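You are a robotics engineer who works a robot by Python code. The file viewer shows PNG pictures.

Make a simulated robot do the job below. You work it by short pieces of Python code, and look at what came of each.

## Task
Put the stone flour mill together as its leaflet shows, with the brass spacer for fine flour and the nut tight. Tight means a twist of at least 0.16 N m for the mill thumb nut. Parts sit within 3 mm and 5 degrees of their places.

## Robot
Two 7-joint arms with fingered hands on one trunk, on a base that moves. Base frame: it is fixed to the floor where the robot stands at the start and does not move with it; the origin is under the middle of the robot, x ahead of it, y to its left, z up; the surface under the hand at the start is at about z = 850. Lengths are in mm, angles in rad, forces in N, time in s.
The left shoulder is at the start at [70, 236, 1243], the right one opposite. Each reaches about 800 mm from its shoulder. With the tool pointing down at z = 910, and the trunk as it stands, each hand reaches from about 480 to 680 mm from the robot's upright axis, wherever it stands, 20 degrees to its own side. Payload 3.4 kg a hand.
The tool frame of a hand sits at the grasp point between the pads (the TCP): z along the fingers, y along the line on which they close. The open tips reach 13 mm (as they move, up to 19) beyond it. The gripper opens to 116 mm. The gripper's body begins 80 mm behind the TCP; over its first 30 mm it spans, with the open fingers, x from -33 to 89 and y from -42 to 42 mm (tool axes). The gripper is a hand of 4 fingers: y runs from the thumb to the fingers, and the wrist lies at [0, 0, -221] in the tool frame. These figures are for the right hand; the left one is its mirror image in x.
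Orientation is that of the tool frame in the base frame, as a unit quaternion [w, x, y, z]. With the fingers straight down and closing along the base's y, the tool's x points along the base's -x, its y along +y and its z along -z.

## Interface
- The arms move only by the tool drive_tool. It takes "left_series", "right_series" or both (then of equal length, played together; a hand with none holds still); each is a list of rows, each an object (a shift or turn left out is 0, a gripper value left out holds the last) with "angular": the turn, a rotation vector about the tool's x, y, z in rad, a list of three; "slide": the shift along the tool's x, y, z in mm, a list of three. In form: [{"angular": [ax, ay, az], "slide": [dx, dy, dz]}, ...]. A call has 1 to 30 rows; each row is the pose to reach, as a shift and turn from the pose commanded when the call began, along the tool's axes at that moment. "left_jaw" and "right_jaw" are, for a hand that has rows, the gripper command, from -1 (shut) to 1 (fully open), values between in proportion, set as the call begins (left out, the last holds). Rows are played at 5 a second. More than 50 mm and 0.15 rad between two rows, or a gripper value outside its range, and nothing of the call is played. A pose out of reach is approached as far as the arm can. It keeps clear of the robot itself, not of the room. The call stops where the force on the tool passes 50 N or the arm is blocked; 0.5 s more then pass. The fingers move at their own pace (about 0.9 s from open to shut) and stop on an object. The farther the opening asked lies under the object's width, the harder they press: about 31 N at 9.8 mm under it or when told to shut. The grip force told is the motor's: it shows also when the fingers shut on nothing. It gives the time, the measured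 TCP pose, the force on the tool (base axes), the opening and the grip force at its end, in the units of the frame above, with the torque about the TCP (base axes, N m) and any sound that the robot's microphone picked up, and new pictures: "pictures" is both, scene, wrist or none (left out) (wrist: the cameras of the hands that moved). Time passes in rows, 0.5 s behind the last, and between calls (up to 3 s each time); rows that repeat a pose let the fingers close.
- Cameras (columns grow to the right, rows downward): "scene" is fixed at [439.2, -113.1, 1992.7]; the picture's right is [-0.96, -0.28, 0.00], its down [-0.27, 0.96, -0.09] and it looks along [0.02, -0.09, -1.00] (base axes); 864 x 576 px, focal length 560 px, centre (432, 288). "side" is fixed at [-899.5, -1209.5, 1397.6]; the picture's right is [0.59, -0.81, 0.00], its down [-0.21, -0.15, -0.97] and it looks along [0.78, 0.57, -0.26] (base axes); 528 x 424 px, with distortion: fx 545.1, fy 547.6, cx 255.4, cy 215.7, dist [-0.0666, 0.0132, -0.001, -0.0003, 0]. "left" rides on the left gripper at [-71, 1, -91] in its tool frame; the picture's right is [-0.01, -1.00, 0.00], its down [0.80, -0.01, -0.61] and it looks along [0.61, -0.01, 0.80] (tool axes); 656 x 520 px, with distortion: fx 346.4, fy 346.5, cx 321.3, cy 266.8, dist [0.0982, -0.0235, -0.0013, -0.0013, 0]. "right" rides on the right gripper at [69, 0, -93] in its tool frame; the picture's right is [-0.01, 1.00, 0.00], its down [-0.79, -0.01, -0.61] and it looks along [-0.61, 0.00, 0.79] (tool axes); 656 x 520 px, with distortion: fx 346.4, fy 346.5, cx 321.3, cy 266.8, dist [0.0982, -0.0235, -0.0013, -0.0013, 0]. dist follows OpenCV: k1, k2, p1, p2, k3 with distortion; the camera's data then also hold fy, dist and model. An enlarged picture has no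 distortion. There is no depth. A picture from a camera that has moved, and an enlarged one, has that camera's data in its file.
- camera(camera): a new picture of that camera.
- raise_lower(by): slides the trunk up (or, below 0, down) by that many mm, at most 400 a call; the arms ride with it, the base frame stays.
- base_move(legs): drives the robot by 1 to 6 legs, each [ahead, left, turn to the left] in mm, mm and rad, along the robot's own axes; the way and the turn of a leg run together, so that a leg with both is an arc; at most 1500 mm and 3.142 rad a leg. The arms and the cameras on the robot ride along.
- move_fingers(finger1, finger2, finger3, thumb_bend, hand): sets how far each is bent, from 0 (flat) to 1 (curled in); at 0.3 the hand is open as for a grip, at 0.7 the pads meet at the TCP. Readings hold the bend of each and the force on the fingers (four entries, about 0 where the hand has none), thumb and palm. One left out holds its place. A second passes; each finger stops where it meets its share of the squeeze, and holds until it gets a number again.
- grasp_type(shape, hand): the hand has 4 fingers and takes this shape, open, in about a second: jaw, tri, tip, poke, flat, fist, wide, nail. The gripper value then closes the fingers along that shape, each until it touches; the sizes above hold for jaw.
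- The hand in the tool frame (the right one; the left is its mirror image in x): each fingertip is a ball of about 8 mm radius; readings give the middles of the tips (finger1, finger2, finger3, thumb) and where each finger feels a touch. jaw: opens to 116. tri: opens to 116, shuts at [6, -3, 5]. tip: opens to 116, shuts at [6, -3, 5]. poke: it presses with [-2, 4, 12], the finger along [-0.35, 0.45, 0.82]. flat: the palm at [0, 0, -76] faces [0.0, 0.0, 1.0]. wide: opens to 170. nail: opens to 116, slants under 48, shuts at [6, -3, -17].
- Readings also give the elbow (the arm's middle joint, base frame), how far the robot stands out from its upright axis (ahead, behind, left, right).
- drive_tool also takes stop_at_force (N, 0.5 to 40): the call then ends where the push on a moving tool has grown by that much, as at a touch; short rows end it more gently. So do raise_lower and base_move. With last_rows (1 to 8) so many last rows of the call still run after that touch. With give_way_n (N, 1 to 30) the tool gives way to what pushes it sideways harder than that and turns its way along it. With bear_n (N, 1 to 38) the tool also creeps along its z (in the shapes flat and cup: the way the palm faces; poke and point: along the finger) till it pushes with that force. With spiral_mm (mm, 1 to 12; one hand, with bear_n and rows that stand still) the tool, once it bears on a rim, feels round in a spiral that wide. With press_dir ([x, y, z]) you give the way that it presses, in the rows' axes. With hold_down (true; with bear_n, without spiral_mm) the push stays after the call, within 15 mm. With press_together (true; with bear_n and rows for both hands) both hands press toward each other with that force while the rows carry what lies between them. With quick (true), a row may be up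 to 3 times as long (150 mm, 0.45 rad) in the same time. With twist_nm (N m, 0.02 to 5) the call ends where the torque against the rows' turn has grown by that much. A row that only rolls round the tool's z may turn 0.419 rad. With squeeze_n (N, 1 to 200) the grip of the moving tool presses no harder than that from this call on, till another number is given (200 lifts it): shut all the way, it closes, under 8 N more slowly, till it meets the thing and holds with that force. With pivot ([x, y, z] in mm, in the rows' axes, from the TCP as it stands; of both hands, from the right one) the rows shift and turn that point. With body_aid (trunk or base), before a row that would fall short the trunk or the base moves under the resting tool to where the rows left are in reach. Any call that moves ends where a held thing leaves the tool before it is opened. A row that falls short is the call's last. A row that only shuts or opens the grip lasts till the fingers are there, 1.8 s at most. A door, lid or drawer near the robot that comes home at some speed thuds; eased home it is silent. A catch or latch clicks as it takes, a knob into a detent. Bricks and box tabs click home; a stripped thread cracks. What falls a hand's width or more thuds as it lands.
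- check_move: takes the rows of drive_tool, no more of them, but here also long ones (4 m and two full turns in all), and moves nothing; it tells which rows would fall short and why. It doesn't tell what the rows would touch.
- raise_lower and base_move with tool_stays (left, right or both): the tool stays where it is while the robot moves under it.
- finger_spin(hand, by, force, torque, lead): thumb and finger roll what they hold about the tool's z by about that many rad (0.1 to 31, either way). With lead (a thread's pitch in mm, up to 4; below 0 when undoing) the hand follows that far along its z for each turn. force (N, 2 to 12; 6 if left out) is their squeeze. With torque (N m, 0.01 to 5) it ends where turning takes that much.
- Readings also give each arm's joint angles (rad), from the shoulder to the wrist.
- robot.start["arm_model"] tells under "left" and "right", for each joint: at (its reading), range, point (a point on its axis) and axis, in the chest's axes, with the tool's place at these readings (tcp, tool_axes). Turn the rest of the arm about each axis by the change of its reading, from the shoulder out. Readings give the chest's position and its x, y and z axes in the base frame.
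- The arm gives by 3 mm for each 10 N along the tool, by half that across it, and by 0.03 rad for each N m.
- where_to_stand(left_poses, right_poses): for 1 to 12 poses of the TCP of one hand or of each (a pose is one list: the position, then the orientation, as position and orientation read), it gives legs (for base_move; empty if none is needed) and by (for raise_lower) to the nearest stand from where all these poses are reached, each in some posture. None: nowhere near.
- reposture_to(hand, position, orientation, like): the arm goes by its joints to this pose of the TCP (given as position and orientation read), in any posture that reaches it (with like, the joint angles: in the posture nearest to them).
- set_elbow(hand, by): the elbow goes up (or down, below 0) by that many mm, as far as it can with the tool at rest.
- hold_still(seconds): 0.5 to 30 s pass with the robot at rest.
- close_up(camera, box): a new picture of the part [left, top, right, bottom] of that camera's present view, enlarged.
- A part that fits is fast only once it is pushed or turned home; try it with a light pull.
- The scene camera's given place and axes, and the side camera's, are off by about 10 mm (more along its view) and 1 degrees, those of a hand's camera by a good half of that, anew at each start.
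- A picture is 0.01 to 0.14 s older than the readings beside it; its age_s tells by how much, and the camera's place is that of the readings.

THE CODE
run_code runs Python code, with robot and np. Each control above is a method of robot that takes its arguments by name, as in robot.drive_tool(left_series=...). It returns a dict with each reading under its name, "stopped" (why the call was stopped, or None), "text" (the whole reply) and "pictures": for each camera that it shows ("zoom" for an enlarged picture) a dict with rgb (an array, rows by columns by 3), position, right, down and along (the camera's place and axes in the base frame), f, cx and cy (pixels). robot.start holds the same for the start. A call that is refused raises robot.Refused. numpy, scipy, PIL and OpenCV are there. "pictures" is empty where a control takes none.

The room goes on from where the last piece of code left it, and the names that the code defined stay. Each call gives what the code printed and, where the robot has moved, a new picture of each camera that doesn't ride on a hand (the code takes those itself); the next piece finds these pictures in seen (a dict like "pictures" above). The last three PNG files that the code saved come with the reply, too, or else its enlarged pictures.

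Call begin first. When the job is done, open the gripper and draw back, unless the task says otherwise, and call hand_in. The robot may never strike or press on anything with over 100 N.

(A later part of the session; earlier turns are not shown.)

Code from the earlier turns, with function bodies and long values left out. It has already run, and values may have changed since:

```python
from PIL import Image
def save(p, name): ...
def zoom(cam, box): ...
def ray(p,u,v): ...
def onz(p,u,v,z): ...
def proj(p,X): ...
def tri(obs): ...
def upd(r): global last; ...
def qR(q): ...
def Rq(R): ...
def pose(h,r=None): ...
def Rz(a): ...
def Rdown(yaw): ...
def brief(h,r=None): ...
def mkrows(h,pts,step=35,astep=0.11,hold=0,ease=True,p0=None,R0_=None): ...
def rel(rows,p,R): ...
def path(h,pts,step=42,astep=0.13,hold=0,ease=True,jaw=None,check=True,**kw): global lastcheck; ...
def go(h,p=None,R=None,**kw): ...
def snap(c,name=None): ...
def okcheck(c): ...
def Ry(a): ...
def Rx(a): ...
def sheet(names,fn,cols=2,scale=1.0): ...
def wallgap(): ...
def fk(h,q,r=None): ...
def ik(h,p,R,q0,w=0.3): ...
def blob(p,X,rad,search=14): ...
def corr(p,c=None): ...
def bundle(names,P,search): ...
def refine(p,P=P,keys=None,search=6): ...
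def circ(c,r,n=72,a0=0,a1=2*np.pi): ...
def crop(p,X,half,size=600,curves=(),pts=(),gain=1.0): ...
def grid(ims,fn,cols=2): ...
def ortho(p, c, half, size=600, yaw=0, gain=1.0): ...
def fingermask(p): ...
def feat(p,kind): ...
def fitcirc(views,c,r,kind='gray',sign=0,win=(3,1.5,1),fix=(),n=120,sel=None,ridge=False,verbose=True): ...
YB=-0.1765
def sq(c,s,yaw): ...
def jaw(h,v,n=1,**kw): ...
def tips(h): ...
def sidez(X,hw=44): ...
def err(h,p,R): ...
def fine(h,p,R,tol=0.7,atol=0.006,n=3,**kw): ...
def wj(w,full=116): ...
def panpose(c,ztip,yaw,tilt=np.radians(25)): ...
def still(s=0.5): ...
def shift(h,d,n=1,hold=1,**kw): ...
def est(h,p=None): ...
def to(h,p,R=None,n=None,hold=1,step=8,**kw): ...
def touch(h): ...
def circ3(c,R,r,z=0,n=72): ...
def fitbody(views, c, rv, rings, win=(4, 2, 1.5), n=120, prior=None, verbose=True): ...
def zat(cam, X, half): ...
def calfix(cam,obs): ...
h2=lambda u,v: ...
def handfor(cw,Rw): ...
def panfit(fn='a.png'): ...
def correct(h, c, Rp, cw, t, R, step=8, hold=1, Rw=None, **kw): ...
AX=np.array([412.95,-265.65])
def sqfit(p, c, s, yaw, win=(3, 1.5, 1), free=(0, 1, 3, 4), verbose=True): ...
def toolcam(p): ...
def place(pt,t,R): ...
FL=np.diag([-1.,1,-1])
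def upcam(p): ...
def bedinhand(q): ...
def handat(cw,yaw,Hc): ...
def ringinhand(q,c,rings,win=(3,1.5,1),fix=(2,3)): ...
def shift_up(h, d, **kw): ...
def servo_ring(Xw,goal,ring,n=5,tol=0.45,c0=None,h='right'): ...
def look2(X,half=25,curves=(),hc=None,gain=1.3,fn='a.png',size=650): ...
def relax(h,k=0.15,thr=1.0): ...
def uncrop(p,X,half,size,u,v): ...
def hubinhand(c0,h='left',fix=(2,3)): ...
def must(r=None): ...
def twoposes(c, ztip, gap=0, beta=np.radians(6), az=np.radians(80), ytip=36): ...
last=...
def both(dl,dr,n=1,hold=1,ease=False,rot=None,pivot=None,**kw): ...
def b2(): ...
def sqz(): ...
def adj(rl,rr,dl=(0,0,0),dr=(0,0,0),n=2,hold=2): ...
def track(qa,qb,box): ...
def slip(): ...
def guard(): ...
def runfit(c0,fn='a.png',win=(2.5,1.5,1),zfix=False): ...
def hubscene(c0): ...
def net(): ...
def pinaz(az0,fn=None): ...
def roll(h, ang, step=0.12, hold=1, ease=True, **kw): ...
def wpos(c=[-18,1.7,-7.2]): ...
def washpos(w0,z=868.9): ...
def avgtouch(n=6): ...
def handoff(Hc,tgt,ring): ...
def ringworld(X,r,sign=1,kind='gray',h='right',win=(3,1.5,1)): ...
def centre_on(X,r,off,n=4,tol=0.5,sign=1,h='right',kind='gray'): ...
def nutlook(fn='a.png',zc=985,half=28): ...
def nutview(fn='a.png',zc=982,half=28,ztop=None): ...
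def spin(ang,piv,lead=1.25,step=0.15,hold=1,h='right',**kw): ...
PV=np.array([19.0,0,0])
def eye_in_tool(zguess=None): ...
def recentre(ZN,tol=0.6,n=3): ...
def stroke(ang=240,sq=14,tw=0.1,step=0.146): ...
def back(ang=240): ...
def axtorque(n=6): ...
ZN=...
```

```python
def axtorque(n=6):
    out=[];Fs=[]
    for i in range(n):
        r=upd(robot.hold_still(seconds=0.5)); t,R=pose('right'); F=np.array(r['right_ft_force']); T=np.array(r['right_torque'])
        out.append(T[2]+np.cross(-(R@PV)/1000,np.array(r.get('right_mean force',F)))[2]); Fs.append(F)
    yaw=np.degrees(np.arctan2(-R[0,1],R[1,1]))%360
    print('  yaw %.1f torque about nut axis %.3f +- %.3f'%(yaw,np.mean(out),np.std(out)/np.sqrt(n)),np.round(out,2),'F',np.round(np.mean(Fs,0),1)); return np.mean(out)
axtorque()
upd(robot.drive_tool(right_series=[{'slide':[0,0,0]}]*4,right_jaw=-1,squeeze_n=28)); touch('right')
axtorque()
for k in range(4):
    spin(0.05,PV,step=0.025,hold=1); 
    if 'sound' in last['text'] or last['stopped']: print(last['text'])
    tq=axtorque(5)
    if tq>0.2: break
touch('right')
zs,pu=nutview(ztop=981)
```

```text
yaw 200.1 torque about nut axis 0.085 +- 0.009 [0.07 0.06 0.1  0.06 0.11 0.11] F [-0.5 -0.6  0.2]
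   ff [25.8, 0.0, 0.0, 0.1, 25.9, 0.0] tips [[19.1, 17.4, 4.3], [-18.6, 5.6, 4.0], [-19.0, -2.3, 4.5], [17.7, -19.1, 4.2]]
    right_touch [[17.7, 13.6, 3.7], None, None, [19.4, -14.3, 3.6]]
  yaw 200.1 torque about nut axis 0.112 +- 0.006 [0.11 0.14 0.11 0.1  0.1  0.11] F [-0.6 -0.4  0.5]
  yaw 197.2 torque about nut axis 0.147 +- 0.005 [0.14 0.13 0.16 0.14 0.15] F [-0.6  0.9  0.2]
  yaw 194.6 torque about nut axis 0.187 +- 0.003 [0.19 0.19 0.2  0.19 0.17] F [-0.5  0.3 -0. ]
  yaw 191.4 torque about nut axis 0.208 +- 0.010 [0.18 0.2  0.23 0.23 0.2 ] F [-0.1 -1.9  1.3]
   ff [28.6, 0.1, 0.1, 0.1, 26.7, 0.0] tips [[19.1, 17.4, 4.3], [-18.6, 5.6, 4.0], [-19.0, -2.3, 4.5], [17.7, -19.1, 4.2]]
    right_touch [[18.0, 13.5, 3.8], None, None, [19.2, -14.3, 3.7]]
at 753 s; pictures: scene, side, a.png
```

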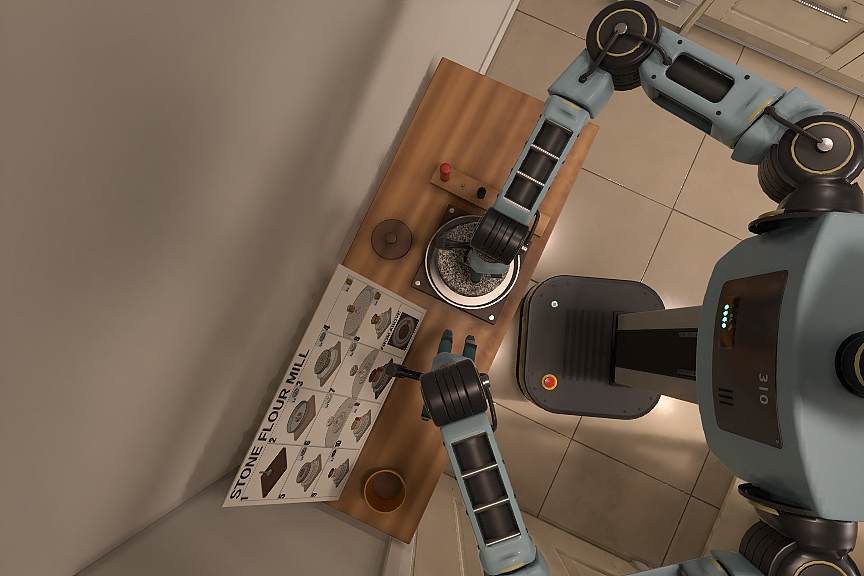

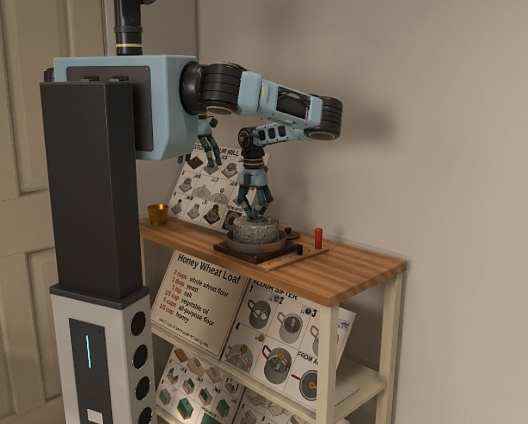

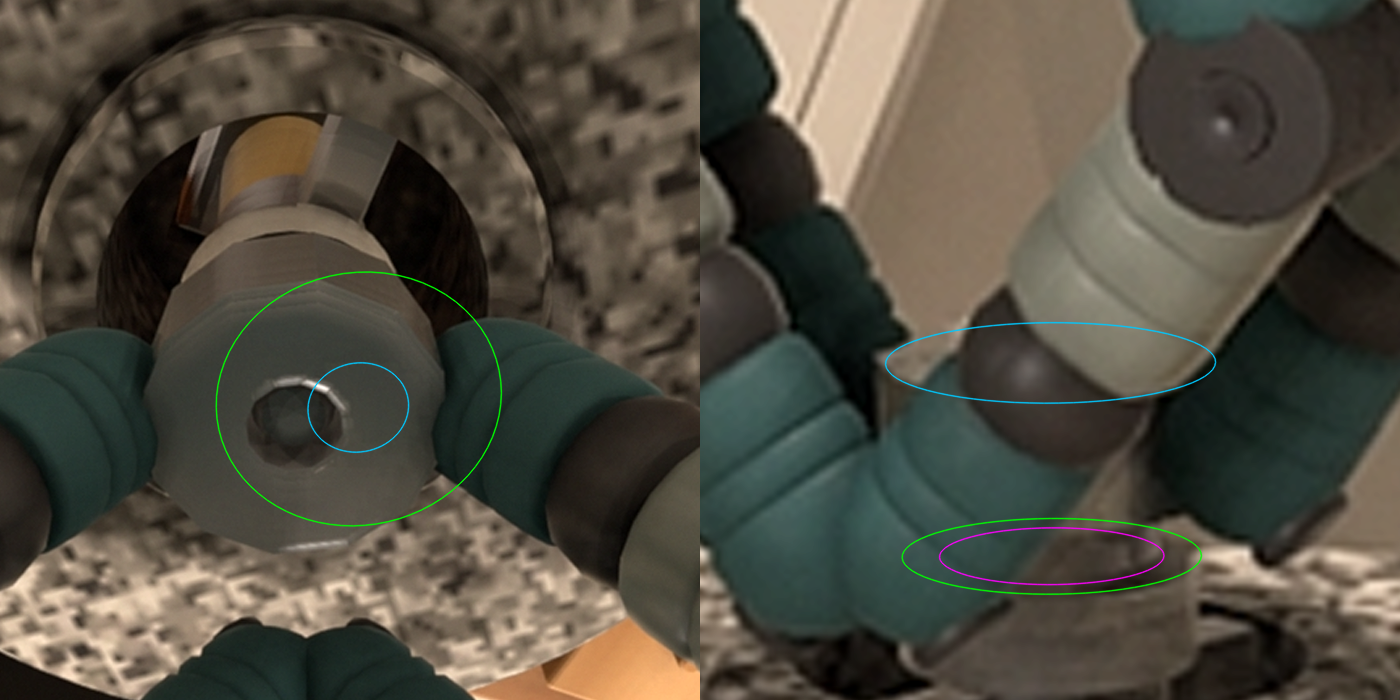

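```python
for k in range(3):
    spin(0.04,PV,step=0.02,hold=1); 
    if 'sound' in last['text'] or 'crack' in last['text'] or last['stopped']: print(last['text'])
    tq=axtorque(8)
    if tq>0.24: break
touch('right')
zs,pu=nutview(ztop=981)
```

```text
yaw 189.4 torque about nut axis 0.217 +- 0.005 [0.23 0.19 0.21 0.22 0.22 0.22 0.24 0.21] F [-1.   0.7  0.3]
  yaw 187.1 torque about nut axis 0.225 +- 0.005 [0.25 0.24 0.2  0.21 0.22 0.24 0.22 0.22] F [-0.1 -0.1 -0.1]
  yaw 185.0 torque about nut axis 0.294 +- 0.011 [0.28 0.29 0.26 0.36 0.28 0.28 0.27 0.33] F [-3.1 -1.3 -0.2]
   ff [29.1, 0.0, 0.1, 0.1, 28.0, 0.0] tips [[19.1, 17.4, 4.3], [-18.6, 5.6, 4.0], [-19.0, -2.3, 4.5], [19.8, -19.2, 3.7]]
    right_touch [[18.1, 13.9, 4.5], None, None, [20.0, -14.1, 3.7]]
at 769 s; pictures: scene, side, a.png
```

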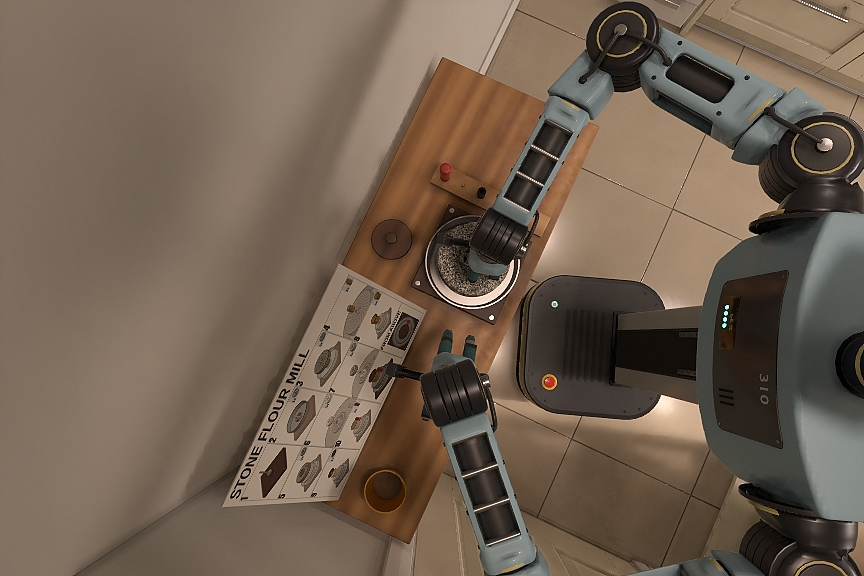

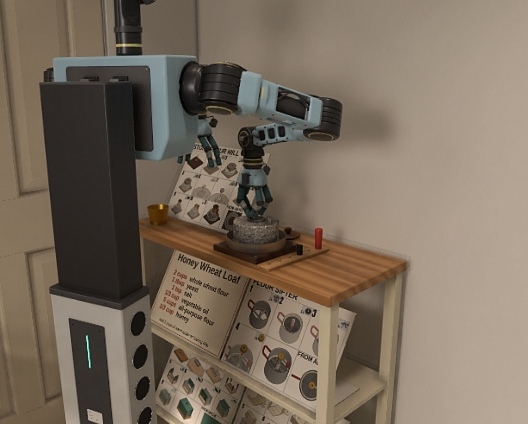

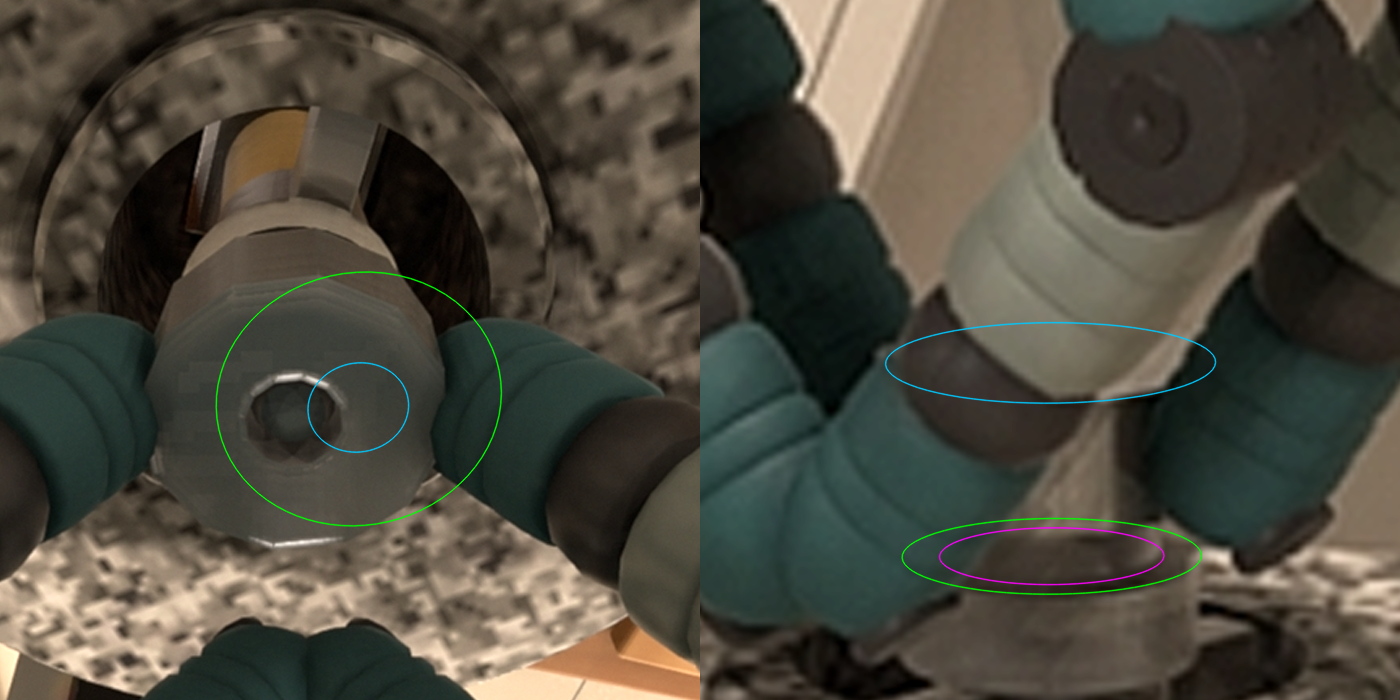

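```python
zr1=zat('right',np.r_[AX[:2],981],40); pu1=upcam(zr1)
jaw('right',wj(42),n=3); touch('right'); print([l for l in last['text'].split('\n') if 'sound' in l])
axtorque(6)
zr2=zat('right',np.r_[AX[:2],981],40); pu2=upcam(zr2)
c0=FL@np.array([18.8,0,-1.0])
grid([ortho(pu1,c0,22,size=650,gain=1.8),ortho(pu2,c0,22,size=650,gain=1.8)],'a.png')
```

```text
ff [0.0, 0.0, 0.0, 0.0, 0.0, 0.0] tips [[19.2, 30.1, 3.8], [-19.4, 29.8, 4.7], [-18.6, -28.8, 3.5], [19.2, -29.2, 4.0]]
[]
  yaw 184.6 torque about nut axis -0.008 +- 0.003 [-0.02 -0.01 -0.   -0.01  0.   -0.  ] F [-0.1  0.3 -0. ]
at 774 s; pictures: scene, side, a.png
```

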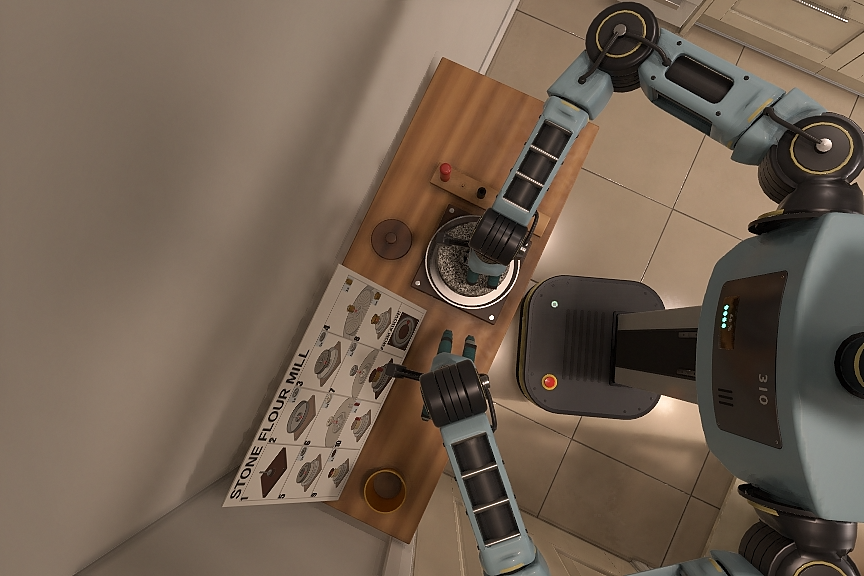

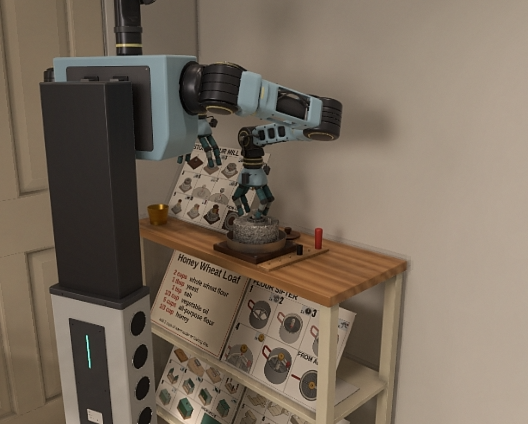

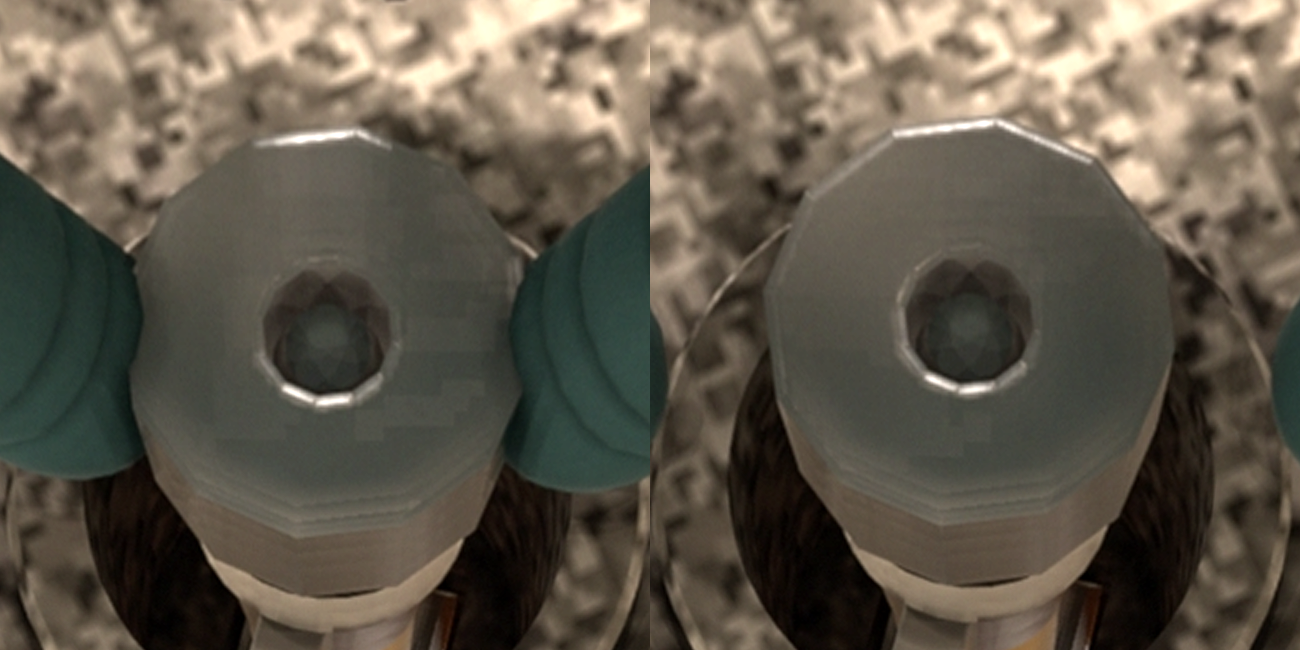

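```python
shift('right',[0,0,60],n=8,hold=1,stop_at_force=6); must()
R=Rdown(np.radians(170))
go('right',np.array([400,-430,1060.]),R,step=12); must(); brief('right')
X=np.r_[AX[:2],960]
z1=corr(zat('side',X,80)); z2=corr(zat('scene',X,80))
grid([crop(z1,X,75,size=700,gain=1.3,curves=[circ(np.r_[AX[:2],981.2],13.5)]),ortho(z2,np.r_[AX[:2],966.5],80,size=700,yaw=YB,gain=1.2)],'a.png')
HO=np.array([448,194,890.])
z3=corr(zat('side',HO,70)); z4=corr(zat('scene',HO,70))
grid([crop(z3,HO,70,size=700,gain=1.3),crop(z4,HO,70,size=700,gain=1.3)],'b.png')
z5=zat('scene',np.array([545,-50,1000.]),130); save(z5,'c.png')
```

```text
right t 781.3 p [ 398.2 -429.4 1060.9] yaw 169.9 z [-0.004, 0.0, -1.0] F [-0.3, -0.3, 0.5] T [-0.02, 0.01, -0.01] w 43.5 gf 0.0 stop None
at 781 s; pictures: scene, side, a.png, b.png, c.png
```

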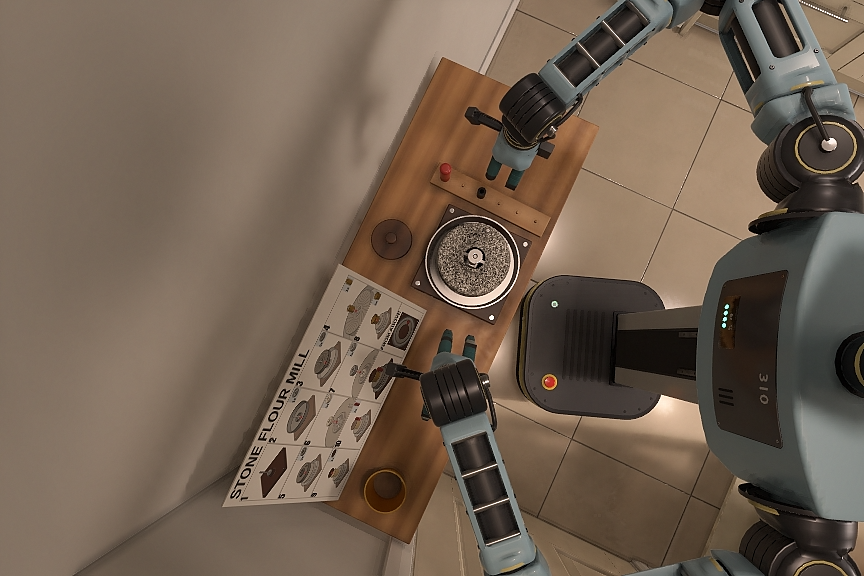

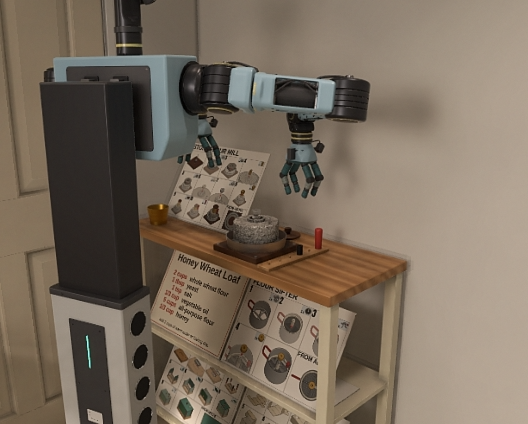

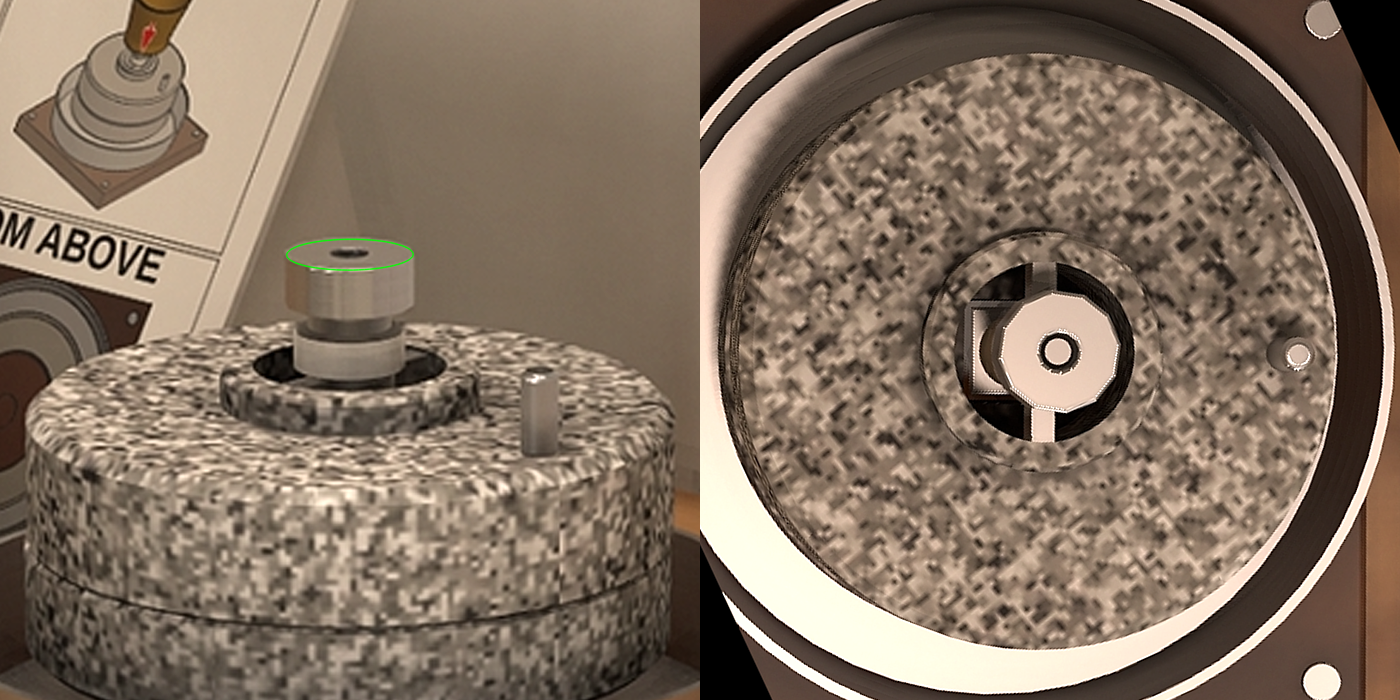

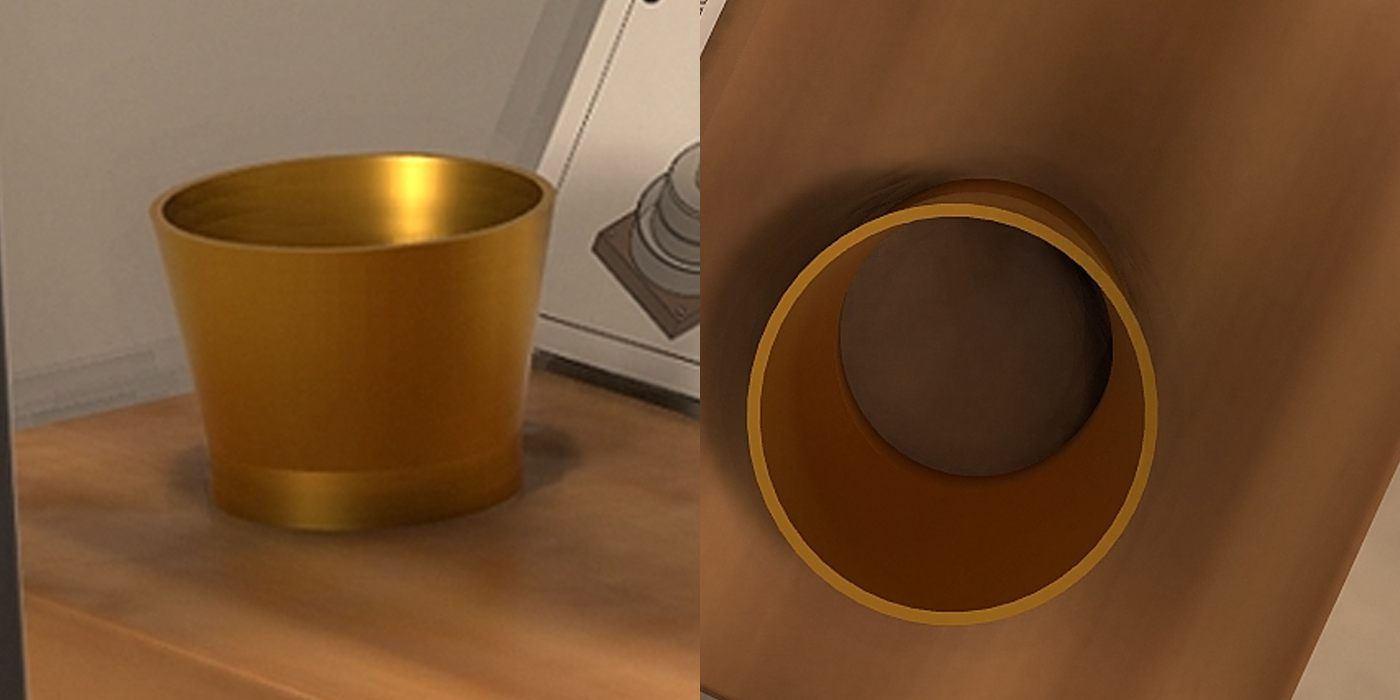

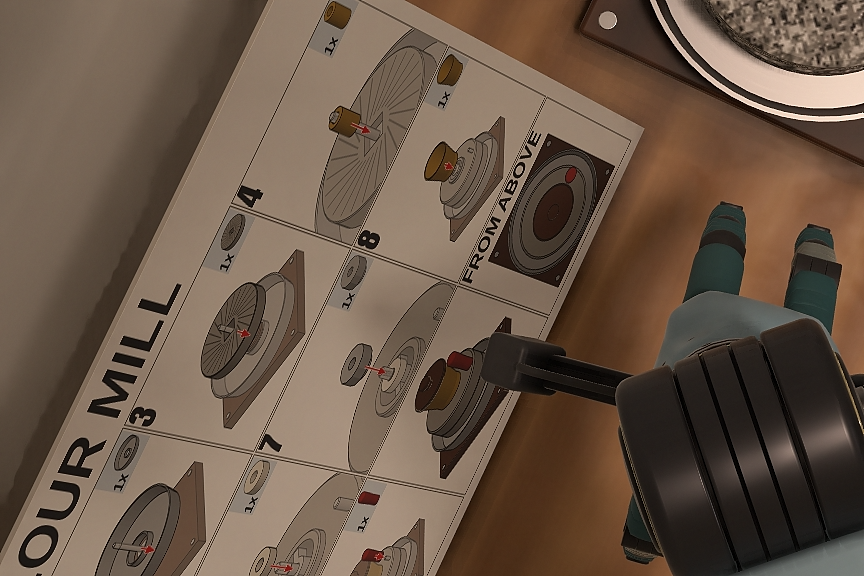

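```python
# manual points in the crops
def cp(p,X,half,size,u,v):
    uv=proj(p,X)[0]; d=np.dot(np.array(X)-p['position'],p['along']); hp=half*p['f']/d; s=size/(2*hp)
    return (u-size/2)/s+uv[0],(v-size/2)/s+uv[1]
a_=cp(z3,HO,70,700,354,202); b_=cp(z4,HO,70,700,952-700,414)
ct=tri([(z3,*a_),(z4,*b_)]); print(ct)
```

```text
(array([462.5 , 204.37, 915.97]), [0.9, 0.9])
at 781 s; pictures: none, as the robot has not moved
```

```python
ct=np.array([462.5,204.4,916.])
oo=fitcirc([z4],ct,40.5,'gray',-1,win=(2,1,0.6),fix=(2,))
oi=fitcirc([z4],ct,38,'gray',1,win=(1.5,1,0.6),fix=(2,))
ob=fitcirc([z4],np.r_[oo[:2],851.5],29,'chroma',0,win=(2.5,1.5,0.8),fix=(2,))
cv=[circ(oo[:3],oo[3]),circ(oi[:3],oi[3]),circ(np.r_[oo[:2],851.5],29),circ(np.r_[oo[:2],851.5],31.5),circ(np.r_[oo[:2],863.5],31.5)]
grid([crop(z3,ct-[0,0,30],55,size=700,gain=1.3,curves=cv),crop(z4,ct-[0,0,30],55,size=700,gain=1.5,curves=cv)],'b.png')
```

```text
circle [463.14 203.55 916.    40.1 ] n 120 med 0.04
  circle [463.13 203.57 916.    37.59] n 120 med 0.04
  circle [463.46 203.46 851.5   30.01] n 102 med 0.19
at 781 s; pictures: b.png
```

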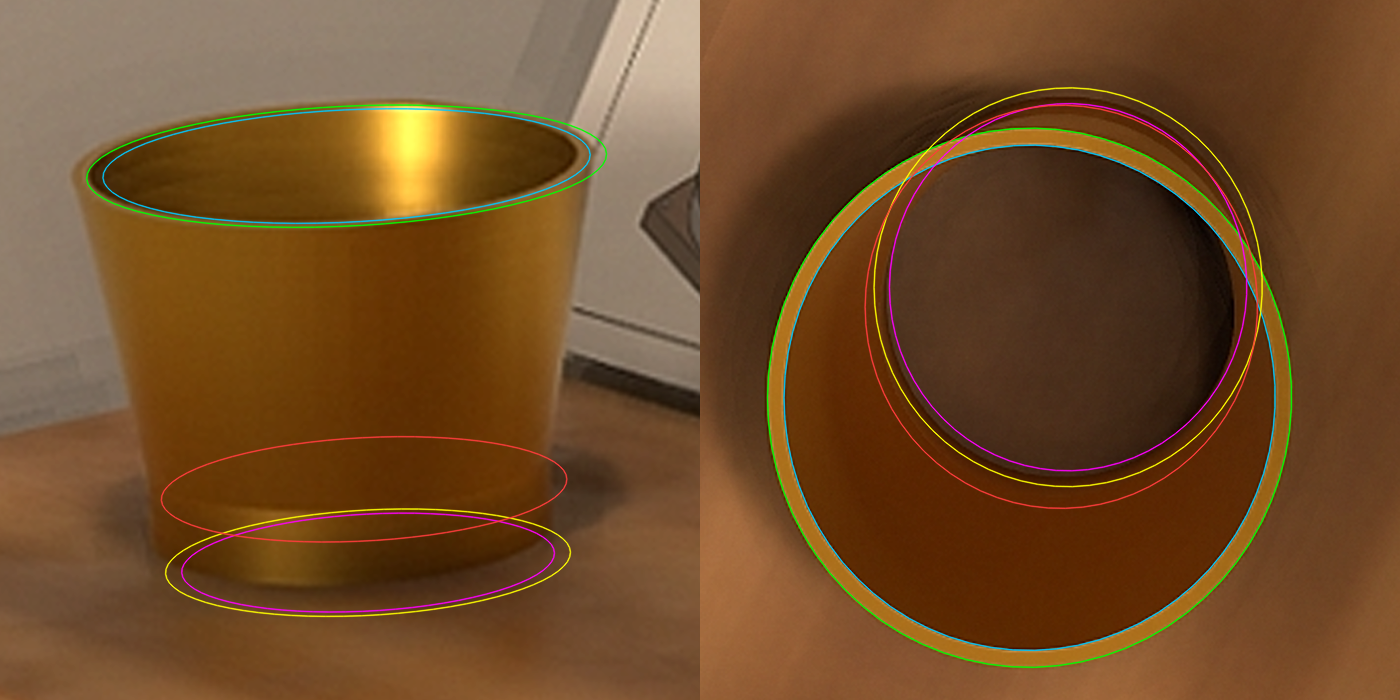

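```python
RH=Rdown(np.radians(-100))
go('left',np.array([415,-40,1050.]),Rdown(np.radians(-50)),step=12); must(); print(wallgap(),last['left_elbow'],last['left_joint angles'])
go('left',np.array([430,20,1000.]),RH,step=12); must(); print(wallgap(),last['left_elbow'],last['left_joint angles'])
for y in (65,110):
    if wallgap()<100: break
    go('left',np.array([430+(y-20)*0.17,y,985.]),RH,step=10,stop_at_force=10); must(); print(wallgap(),last['left_elbow'],last['left_joint angles'])
p=snap('left'); save(p,'a.png')
```

```text
143.5804 [212.8, 188.7, 1307.0] [1.391, 0.48, -1.585, 1.59, -1.737, 1.478, -1.501]
129.3342 [193.8, 206.1, 1293.6] [1.347, 0.56, -1.651, 1.48, -1.745, 1.358, -2.548]
119.03790000000004 [183.1, 218.2, 1288.6] [1.321, 0.616, -1.655, 1.412, -1.74, 1.316, -2.67]
108.25920000000002 [173.6, 230.6, 1291.5] [1.319, 0.679, -1.641, 1.349, -1.716, 1.3, -2.8]
at 791 s; pictures: scene, side, a.png
```

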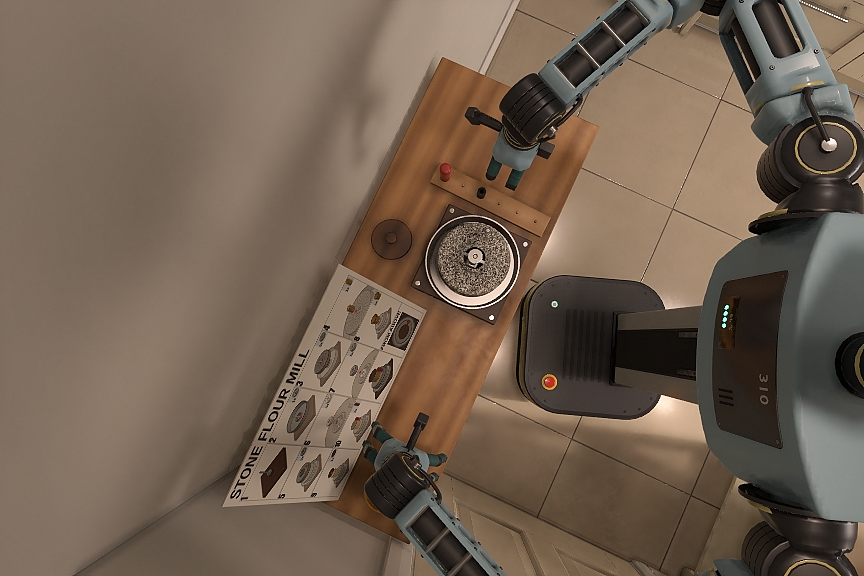

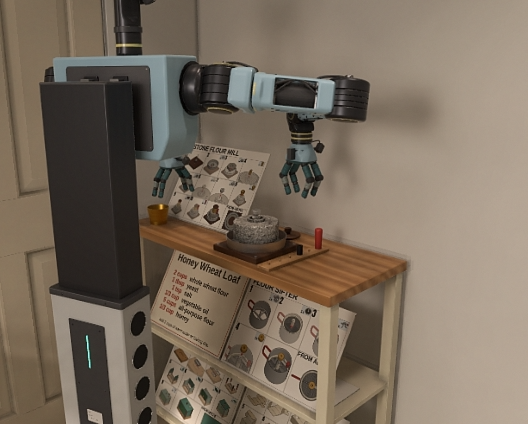

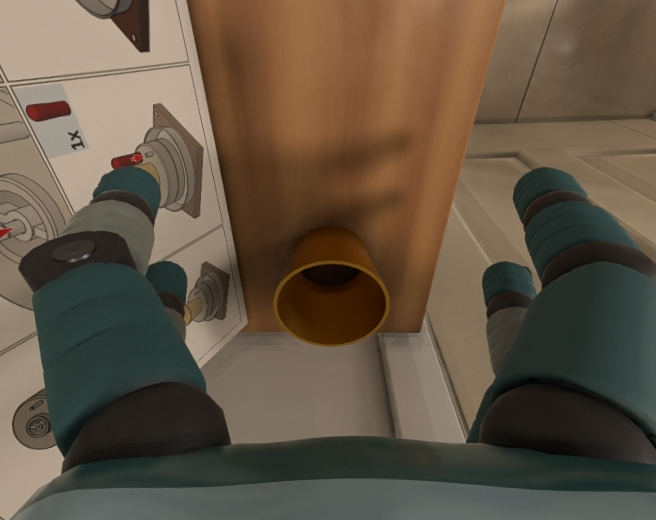

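```python
RH=Rdown(np.radians(-86))
go('left',None,RH); must()
r=upd(robot.set_elbow(hand='left',by=-90)); print(r['stopped'],wallgap(),last['left_elbow'],last['left_joint angles']); brief('left')
ct=np.array([463.2,204.8,911.5])
q=snap('left'); t,R=est('left',q); zl=zat('left',ct,70); pl=place(toolcam(zl),t,R)
o=fitcirc([pl],ct,40,'gray',0,win=(5,2,1),fix=(3,))
cv=[circ(o[:3],40),circ(o[:3],37.5),circ(o[:3]-[0,0,60],31),circ(o[:3]-[0,0,60],28.6)]
Image.fromarray(crop(pl,ct-[0,0,25],70,size=800,curves=cv,gain=1.6)).save('a.png')
```

```text
None 139.7594 [151.4, 202.2, 1202.7] [0.855, 0.557, -0.901, 1.339, -2.197, 1.63, -2.698]
left t 793.5 p [445.4 110.7 984.3] yaw -86.3 z [0.002, -0.004, -1.0] F [-0.8, 0.4, -0.2] T [0.04, -0.01, 0.01] w 115.5 gf 0.1 stop None
  circle [460.97 215.53 901.7   40.  ] n 120 med 0.08
at 794 s; pictures: scene, side, a.png
```

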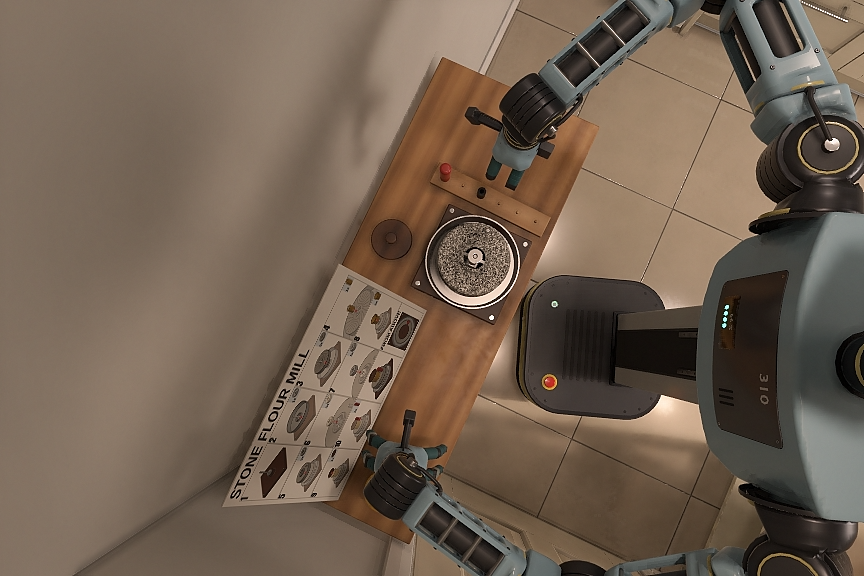

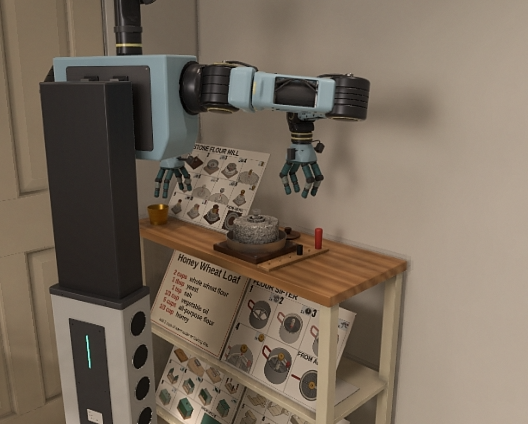

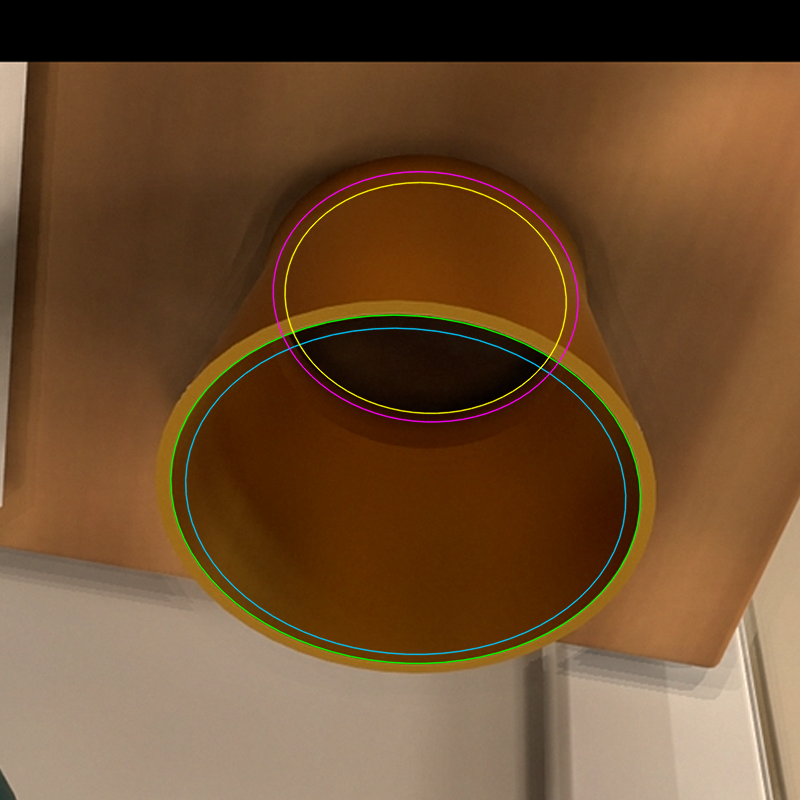

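```python
c1=pl['position']+(o[:3]-pl['position'])*37.5/40
oi=fitcirc([pl],c1,37.5,'gray',1,win=(1.5,1),fix=(3,)); HT=oi[:3].copy(); print(HT)
jaw('left',wj(96),n=2)
go('left',np.array([453,158,965.]),RH,step=8,stop_at_force=8); must(); print(wallgap(),last['left_elbow'],last['left_joint angles'])
if wallgap()>95:
    go('left',np.r_[HT[:2],950.],RH,step=8,stop_at_force=8); must(); print(wallgap(),last['left_elbow'],last['left_joint angles'])
touch('left')
q=snap('left'); t,R=est('left',q); zl=zat('left',HT,70); pl=place(toolcam(zl),t,R)
oi=fitcirc([pl],HT,37.5,'gray',1,win=(3,1.5,1),fix=(3,)); print(t)
cv=[circ(oi[:3],40),circ(oi[:3],37.5),circ(oi[:3]-[0,0,60],31),circ(oi[:3]-[0,0,60],28.6),circ(oi[:3]-[0,0,48],28.6)]
Image.fromarray(crop(pl,HT-[0,0,20],70,size=800,curves=cv,gain=1.6)).save('a.png'); save(q,'b.png')
rows=[{'slide':[0,0,10*(i+1)]} for i in range(6)]
print(robot.check_move(left_series=rows)['text'])
```

```text
circle [460.41 204.68 913.36  37.5 ] n 120 med 0.07
[460.41 204.68 913.36]
132.9752 [148.0, 209.6, 1209.9] [0.869, 0.585, -0.902, 1.197, -2.178, 1.553, -2.826]
133.8371 [157.1, 207.3, 1217.1] [0.906, 0.578, -0.909, 1.007, -2.168, 1.473, -2.972]
   ff [0.0, 0.0, 0.0, 0.0, 0.0, 0.0] tips [[-19.5, 56.9, 4.4], [18.6, 56.3, 4.2], [19.1, -56.6, 4.6], [-17.9, -56.3, 5.3]]
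  circle [459.78 205.1  912.93  37.5 ] n 120 med 0.06
[460.74 203.94 949.46]
every row is in reach
left fingertips at the last pose, as now bent (base frame): [[519.0, 190.0, 885.0], [515.0, 228.0, 887.0], [402.0, 220.0, 885.0], [406.0, 183.0, 885.0]]
at 801 s; pictures: scene, side, a.png, b.png
```

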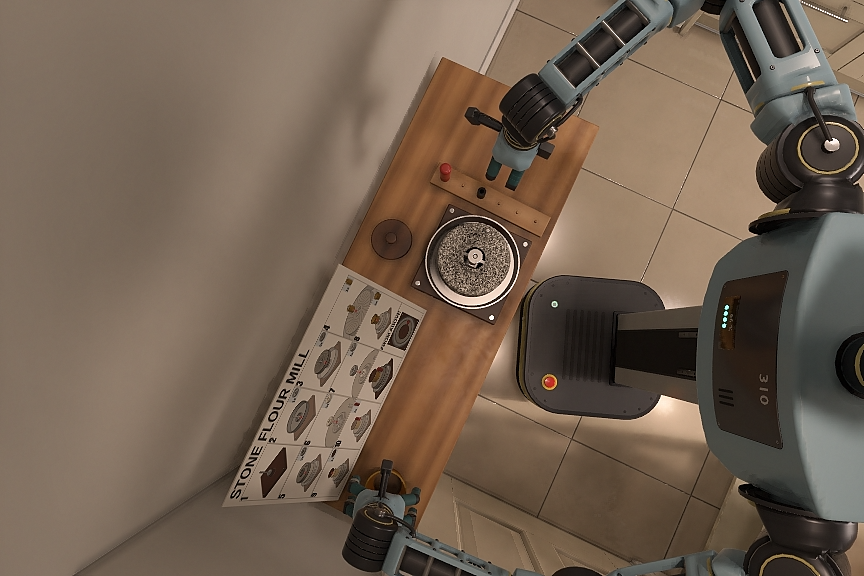

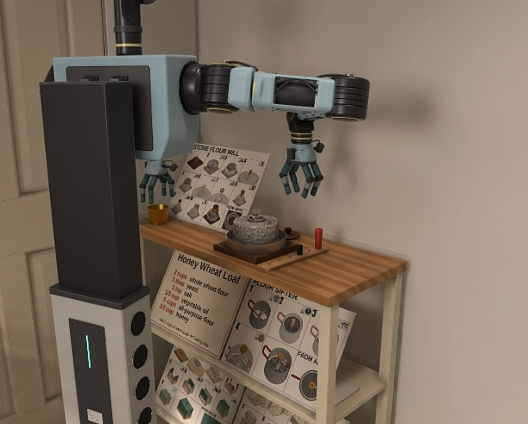

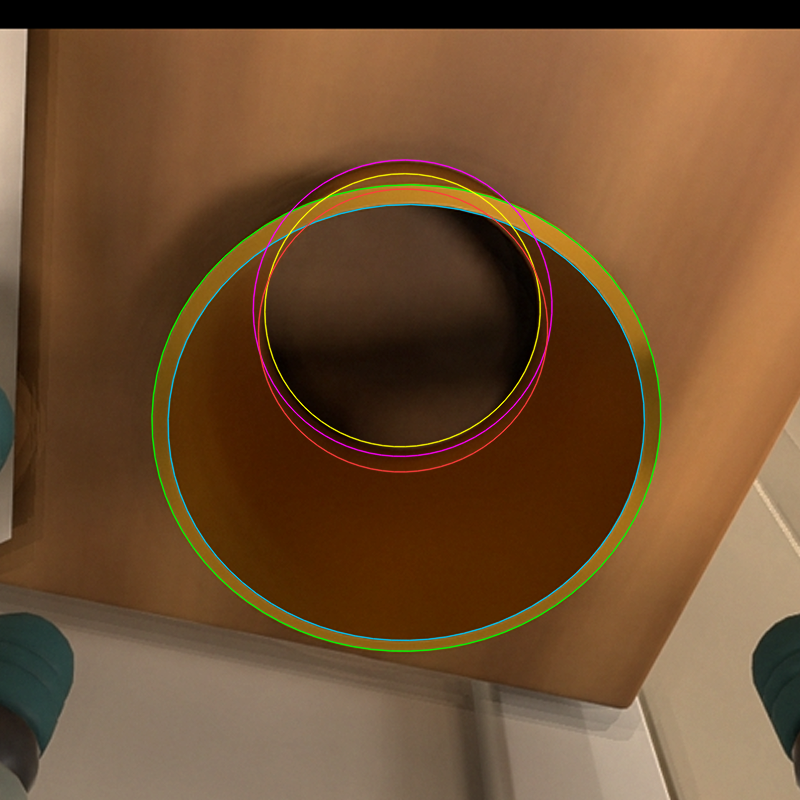

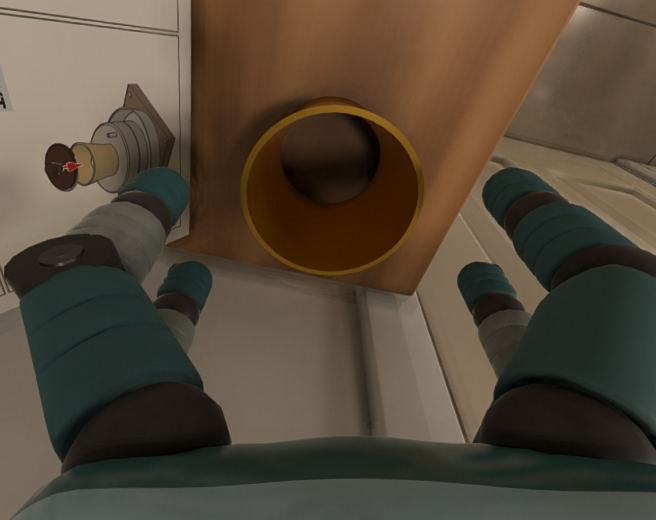

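```python
HT=oi[:3].copy(); RH=Rdown(np.radians(-79))
jaw('left',wj(86),n=2)
to('left',np.r_[HT[:2],930],RH,step=6,stop_at_force=6); must(); touch('left')
def hop_in_tool(g,h='left',r=37.5,sign=1,win=(3,1.5,1)):
    q=snap(h); pu=upcam(q); o=fitcirc([pu],FL@np.array(g,float),r,'gray',sign,win=win,fix=(3,),verbose=True); return FL@o[:3],pu
t,R=est('left'); e,pu=hop_in_tool(R.T@(HT-t)); print(e)
dz=e[2]+9.5
rows=[{'slide':[e[0]*min(1,(i+1)/2),e[1]*min(1,(i+1)/2),dz*(i+1)/8]} for i in range(8)]
upd(robot.drive_tool(left_series=rows+[rows[-1]],stop_at_force=5)); must(); touch('left'); brief('left'); print(wallgap(),last['left_joint angles'])
e,pu=hop_in_tool([0,0,-9.5]); print(e)
cv=[circ(FL@e,40),circ(FL@e,37.5)]
zs=corr(zat('side',HT,70))
grid([crop(pu,FL@e,70,size=700,curves=cv,gain=1.5),crop(zs,HT,80,size=700,gain=1.4)],'a.png')
```

```text
ff [0.0, 0.0, 0.0, 0.0, 0.0, 0.0] tips [[-18.4, 52.0, 5.0], [19.2, 51.0, 5.8], [19.1, -51.7, 5.6], [-17.8, -51.1, 4.4]]
  circle [ -0.     0.06 -18.35  37.5 ] n 120 med 0.06
[ 0.    0.06 18.35]
   ff [0.0, 0.0, 0.0, 0.1, 0.0, 0.0] tips [[-18.4, 52.0, 5.0], [19.2, 51.0, 5.8], [19.1, -51.7, 5.6], [-17.8, -51.1, 4.4]]
left t 805.4 p [460.3 204.9 903. ] yaw -79.4 z [-0.004, -0.002, -1.0] F [0.2, 0.0, 0.0] T [0.0, -0.01, -0.01] w 86.3 gf 0.1 stop None
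154.0348 [0.888, 0.496, -0.927, 0.826, -2.182, 1.358, -2.934]
  circle [-0.98 -0.11  9.17 37.5 ] n 120 med 0.07
[ 0.98 -0.11 -9.17]
at 805 s; pictures: scene, side, a.png
```

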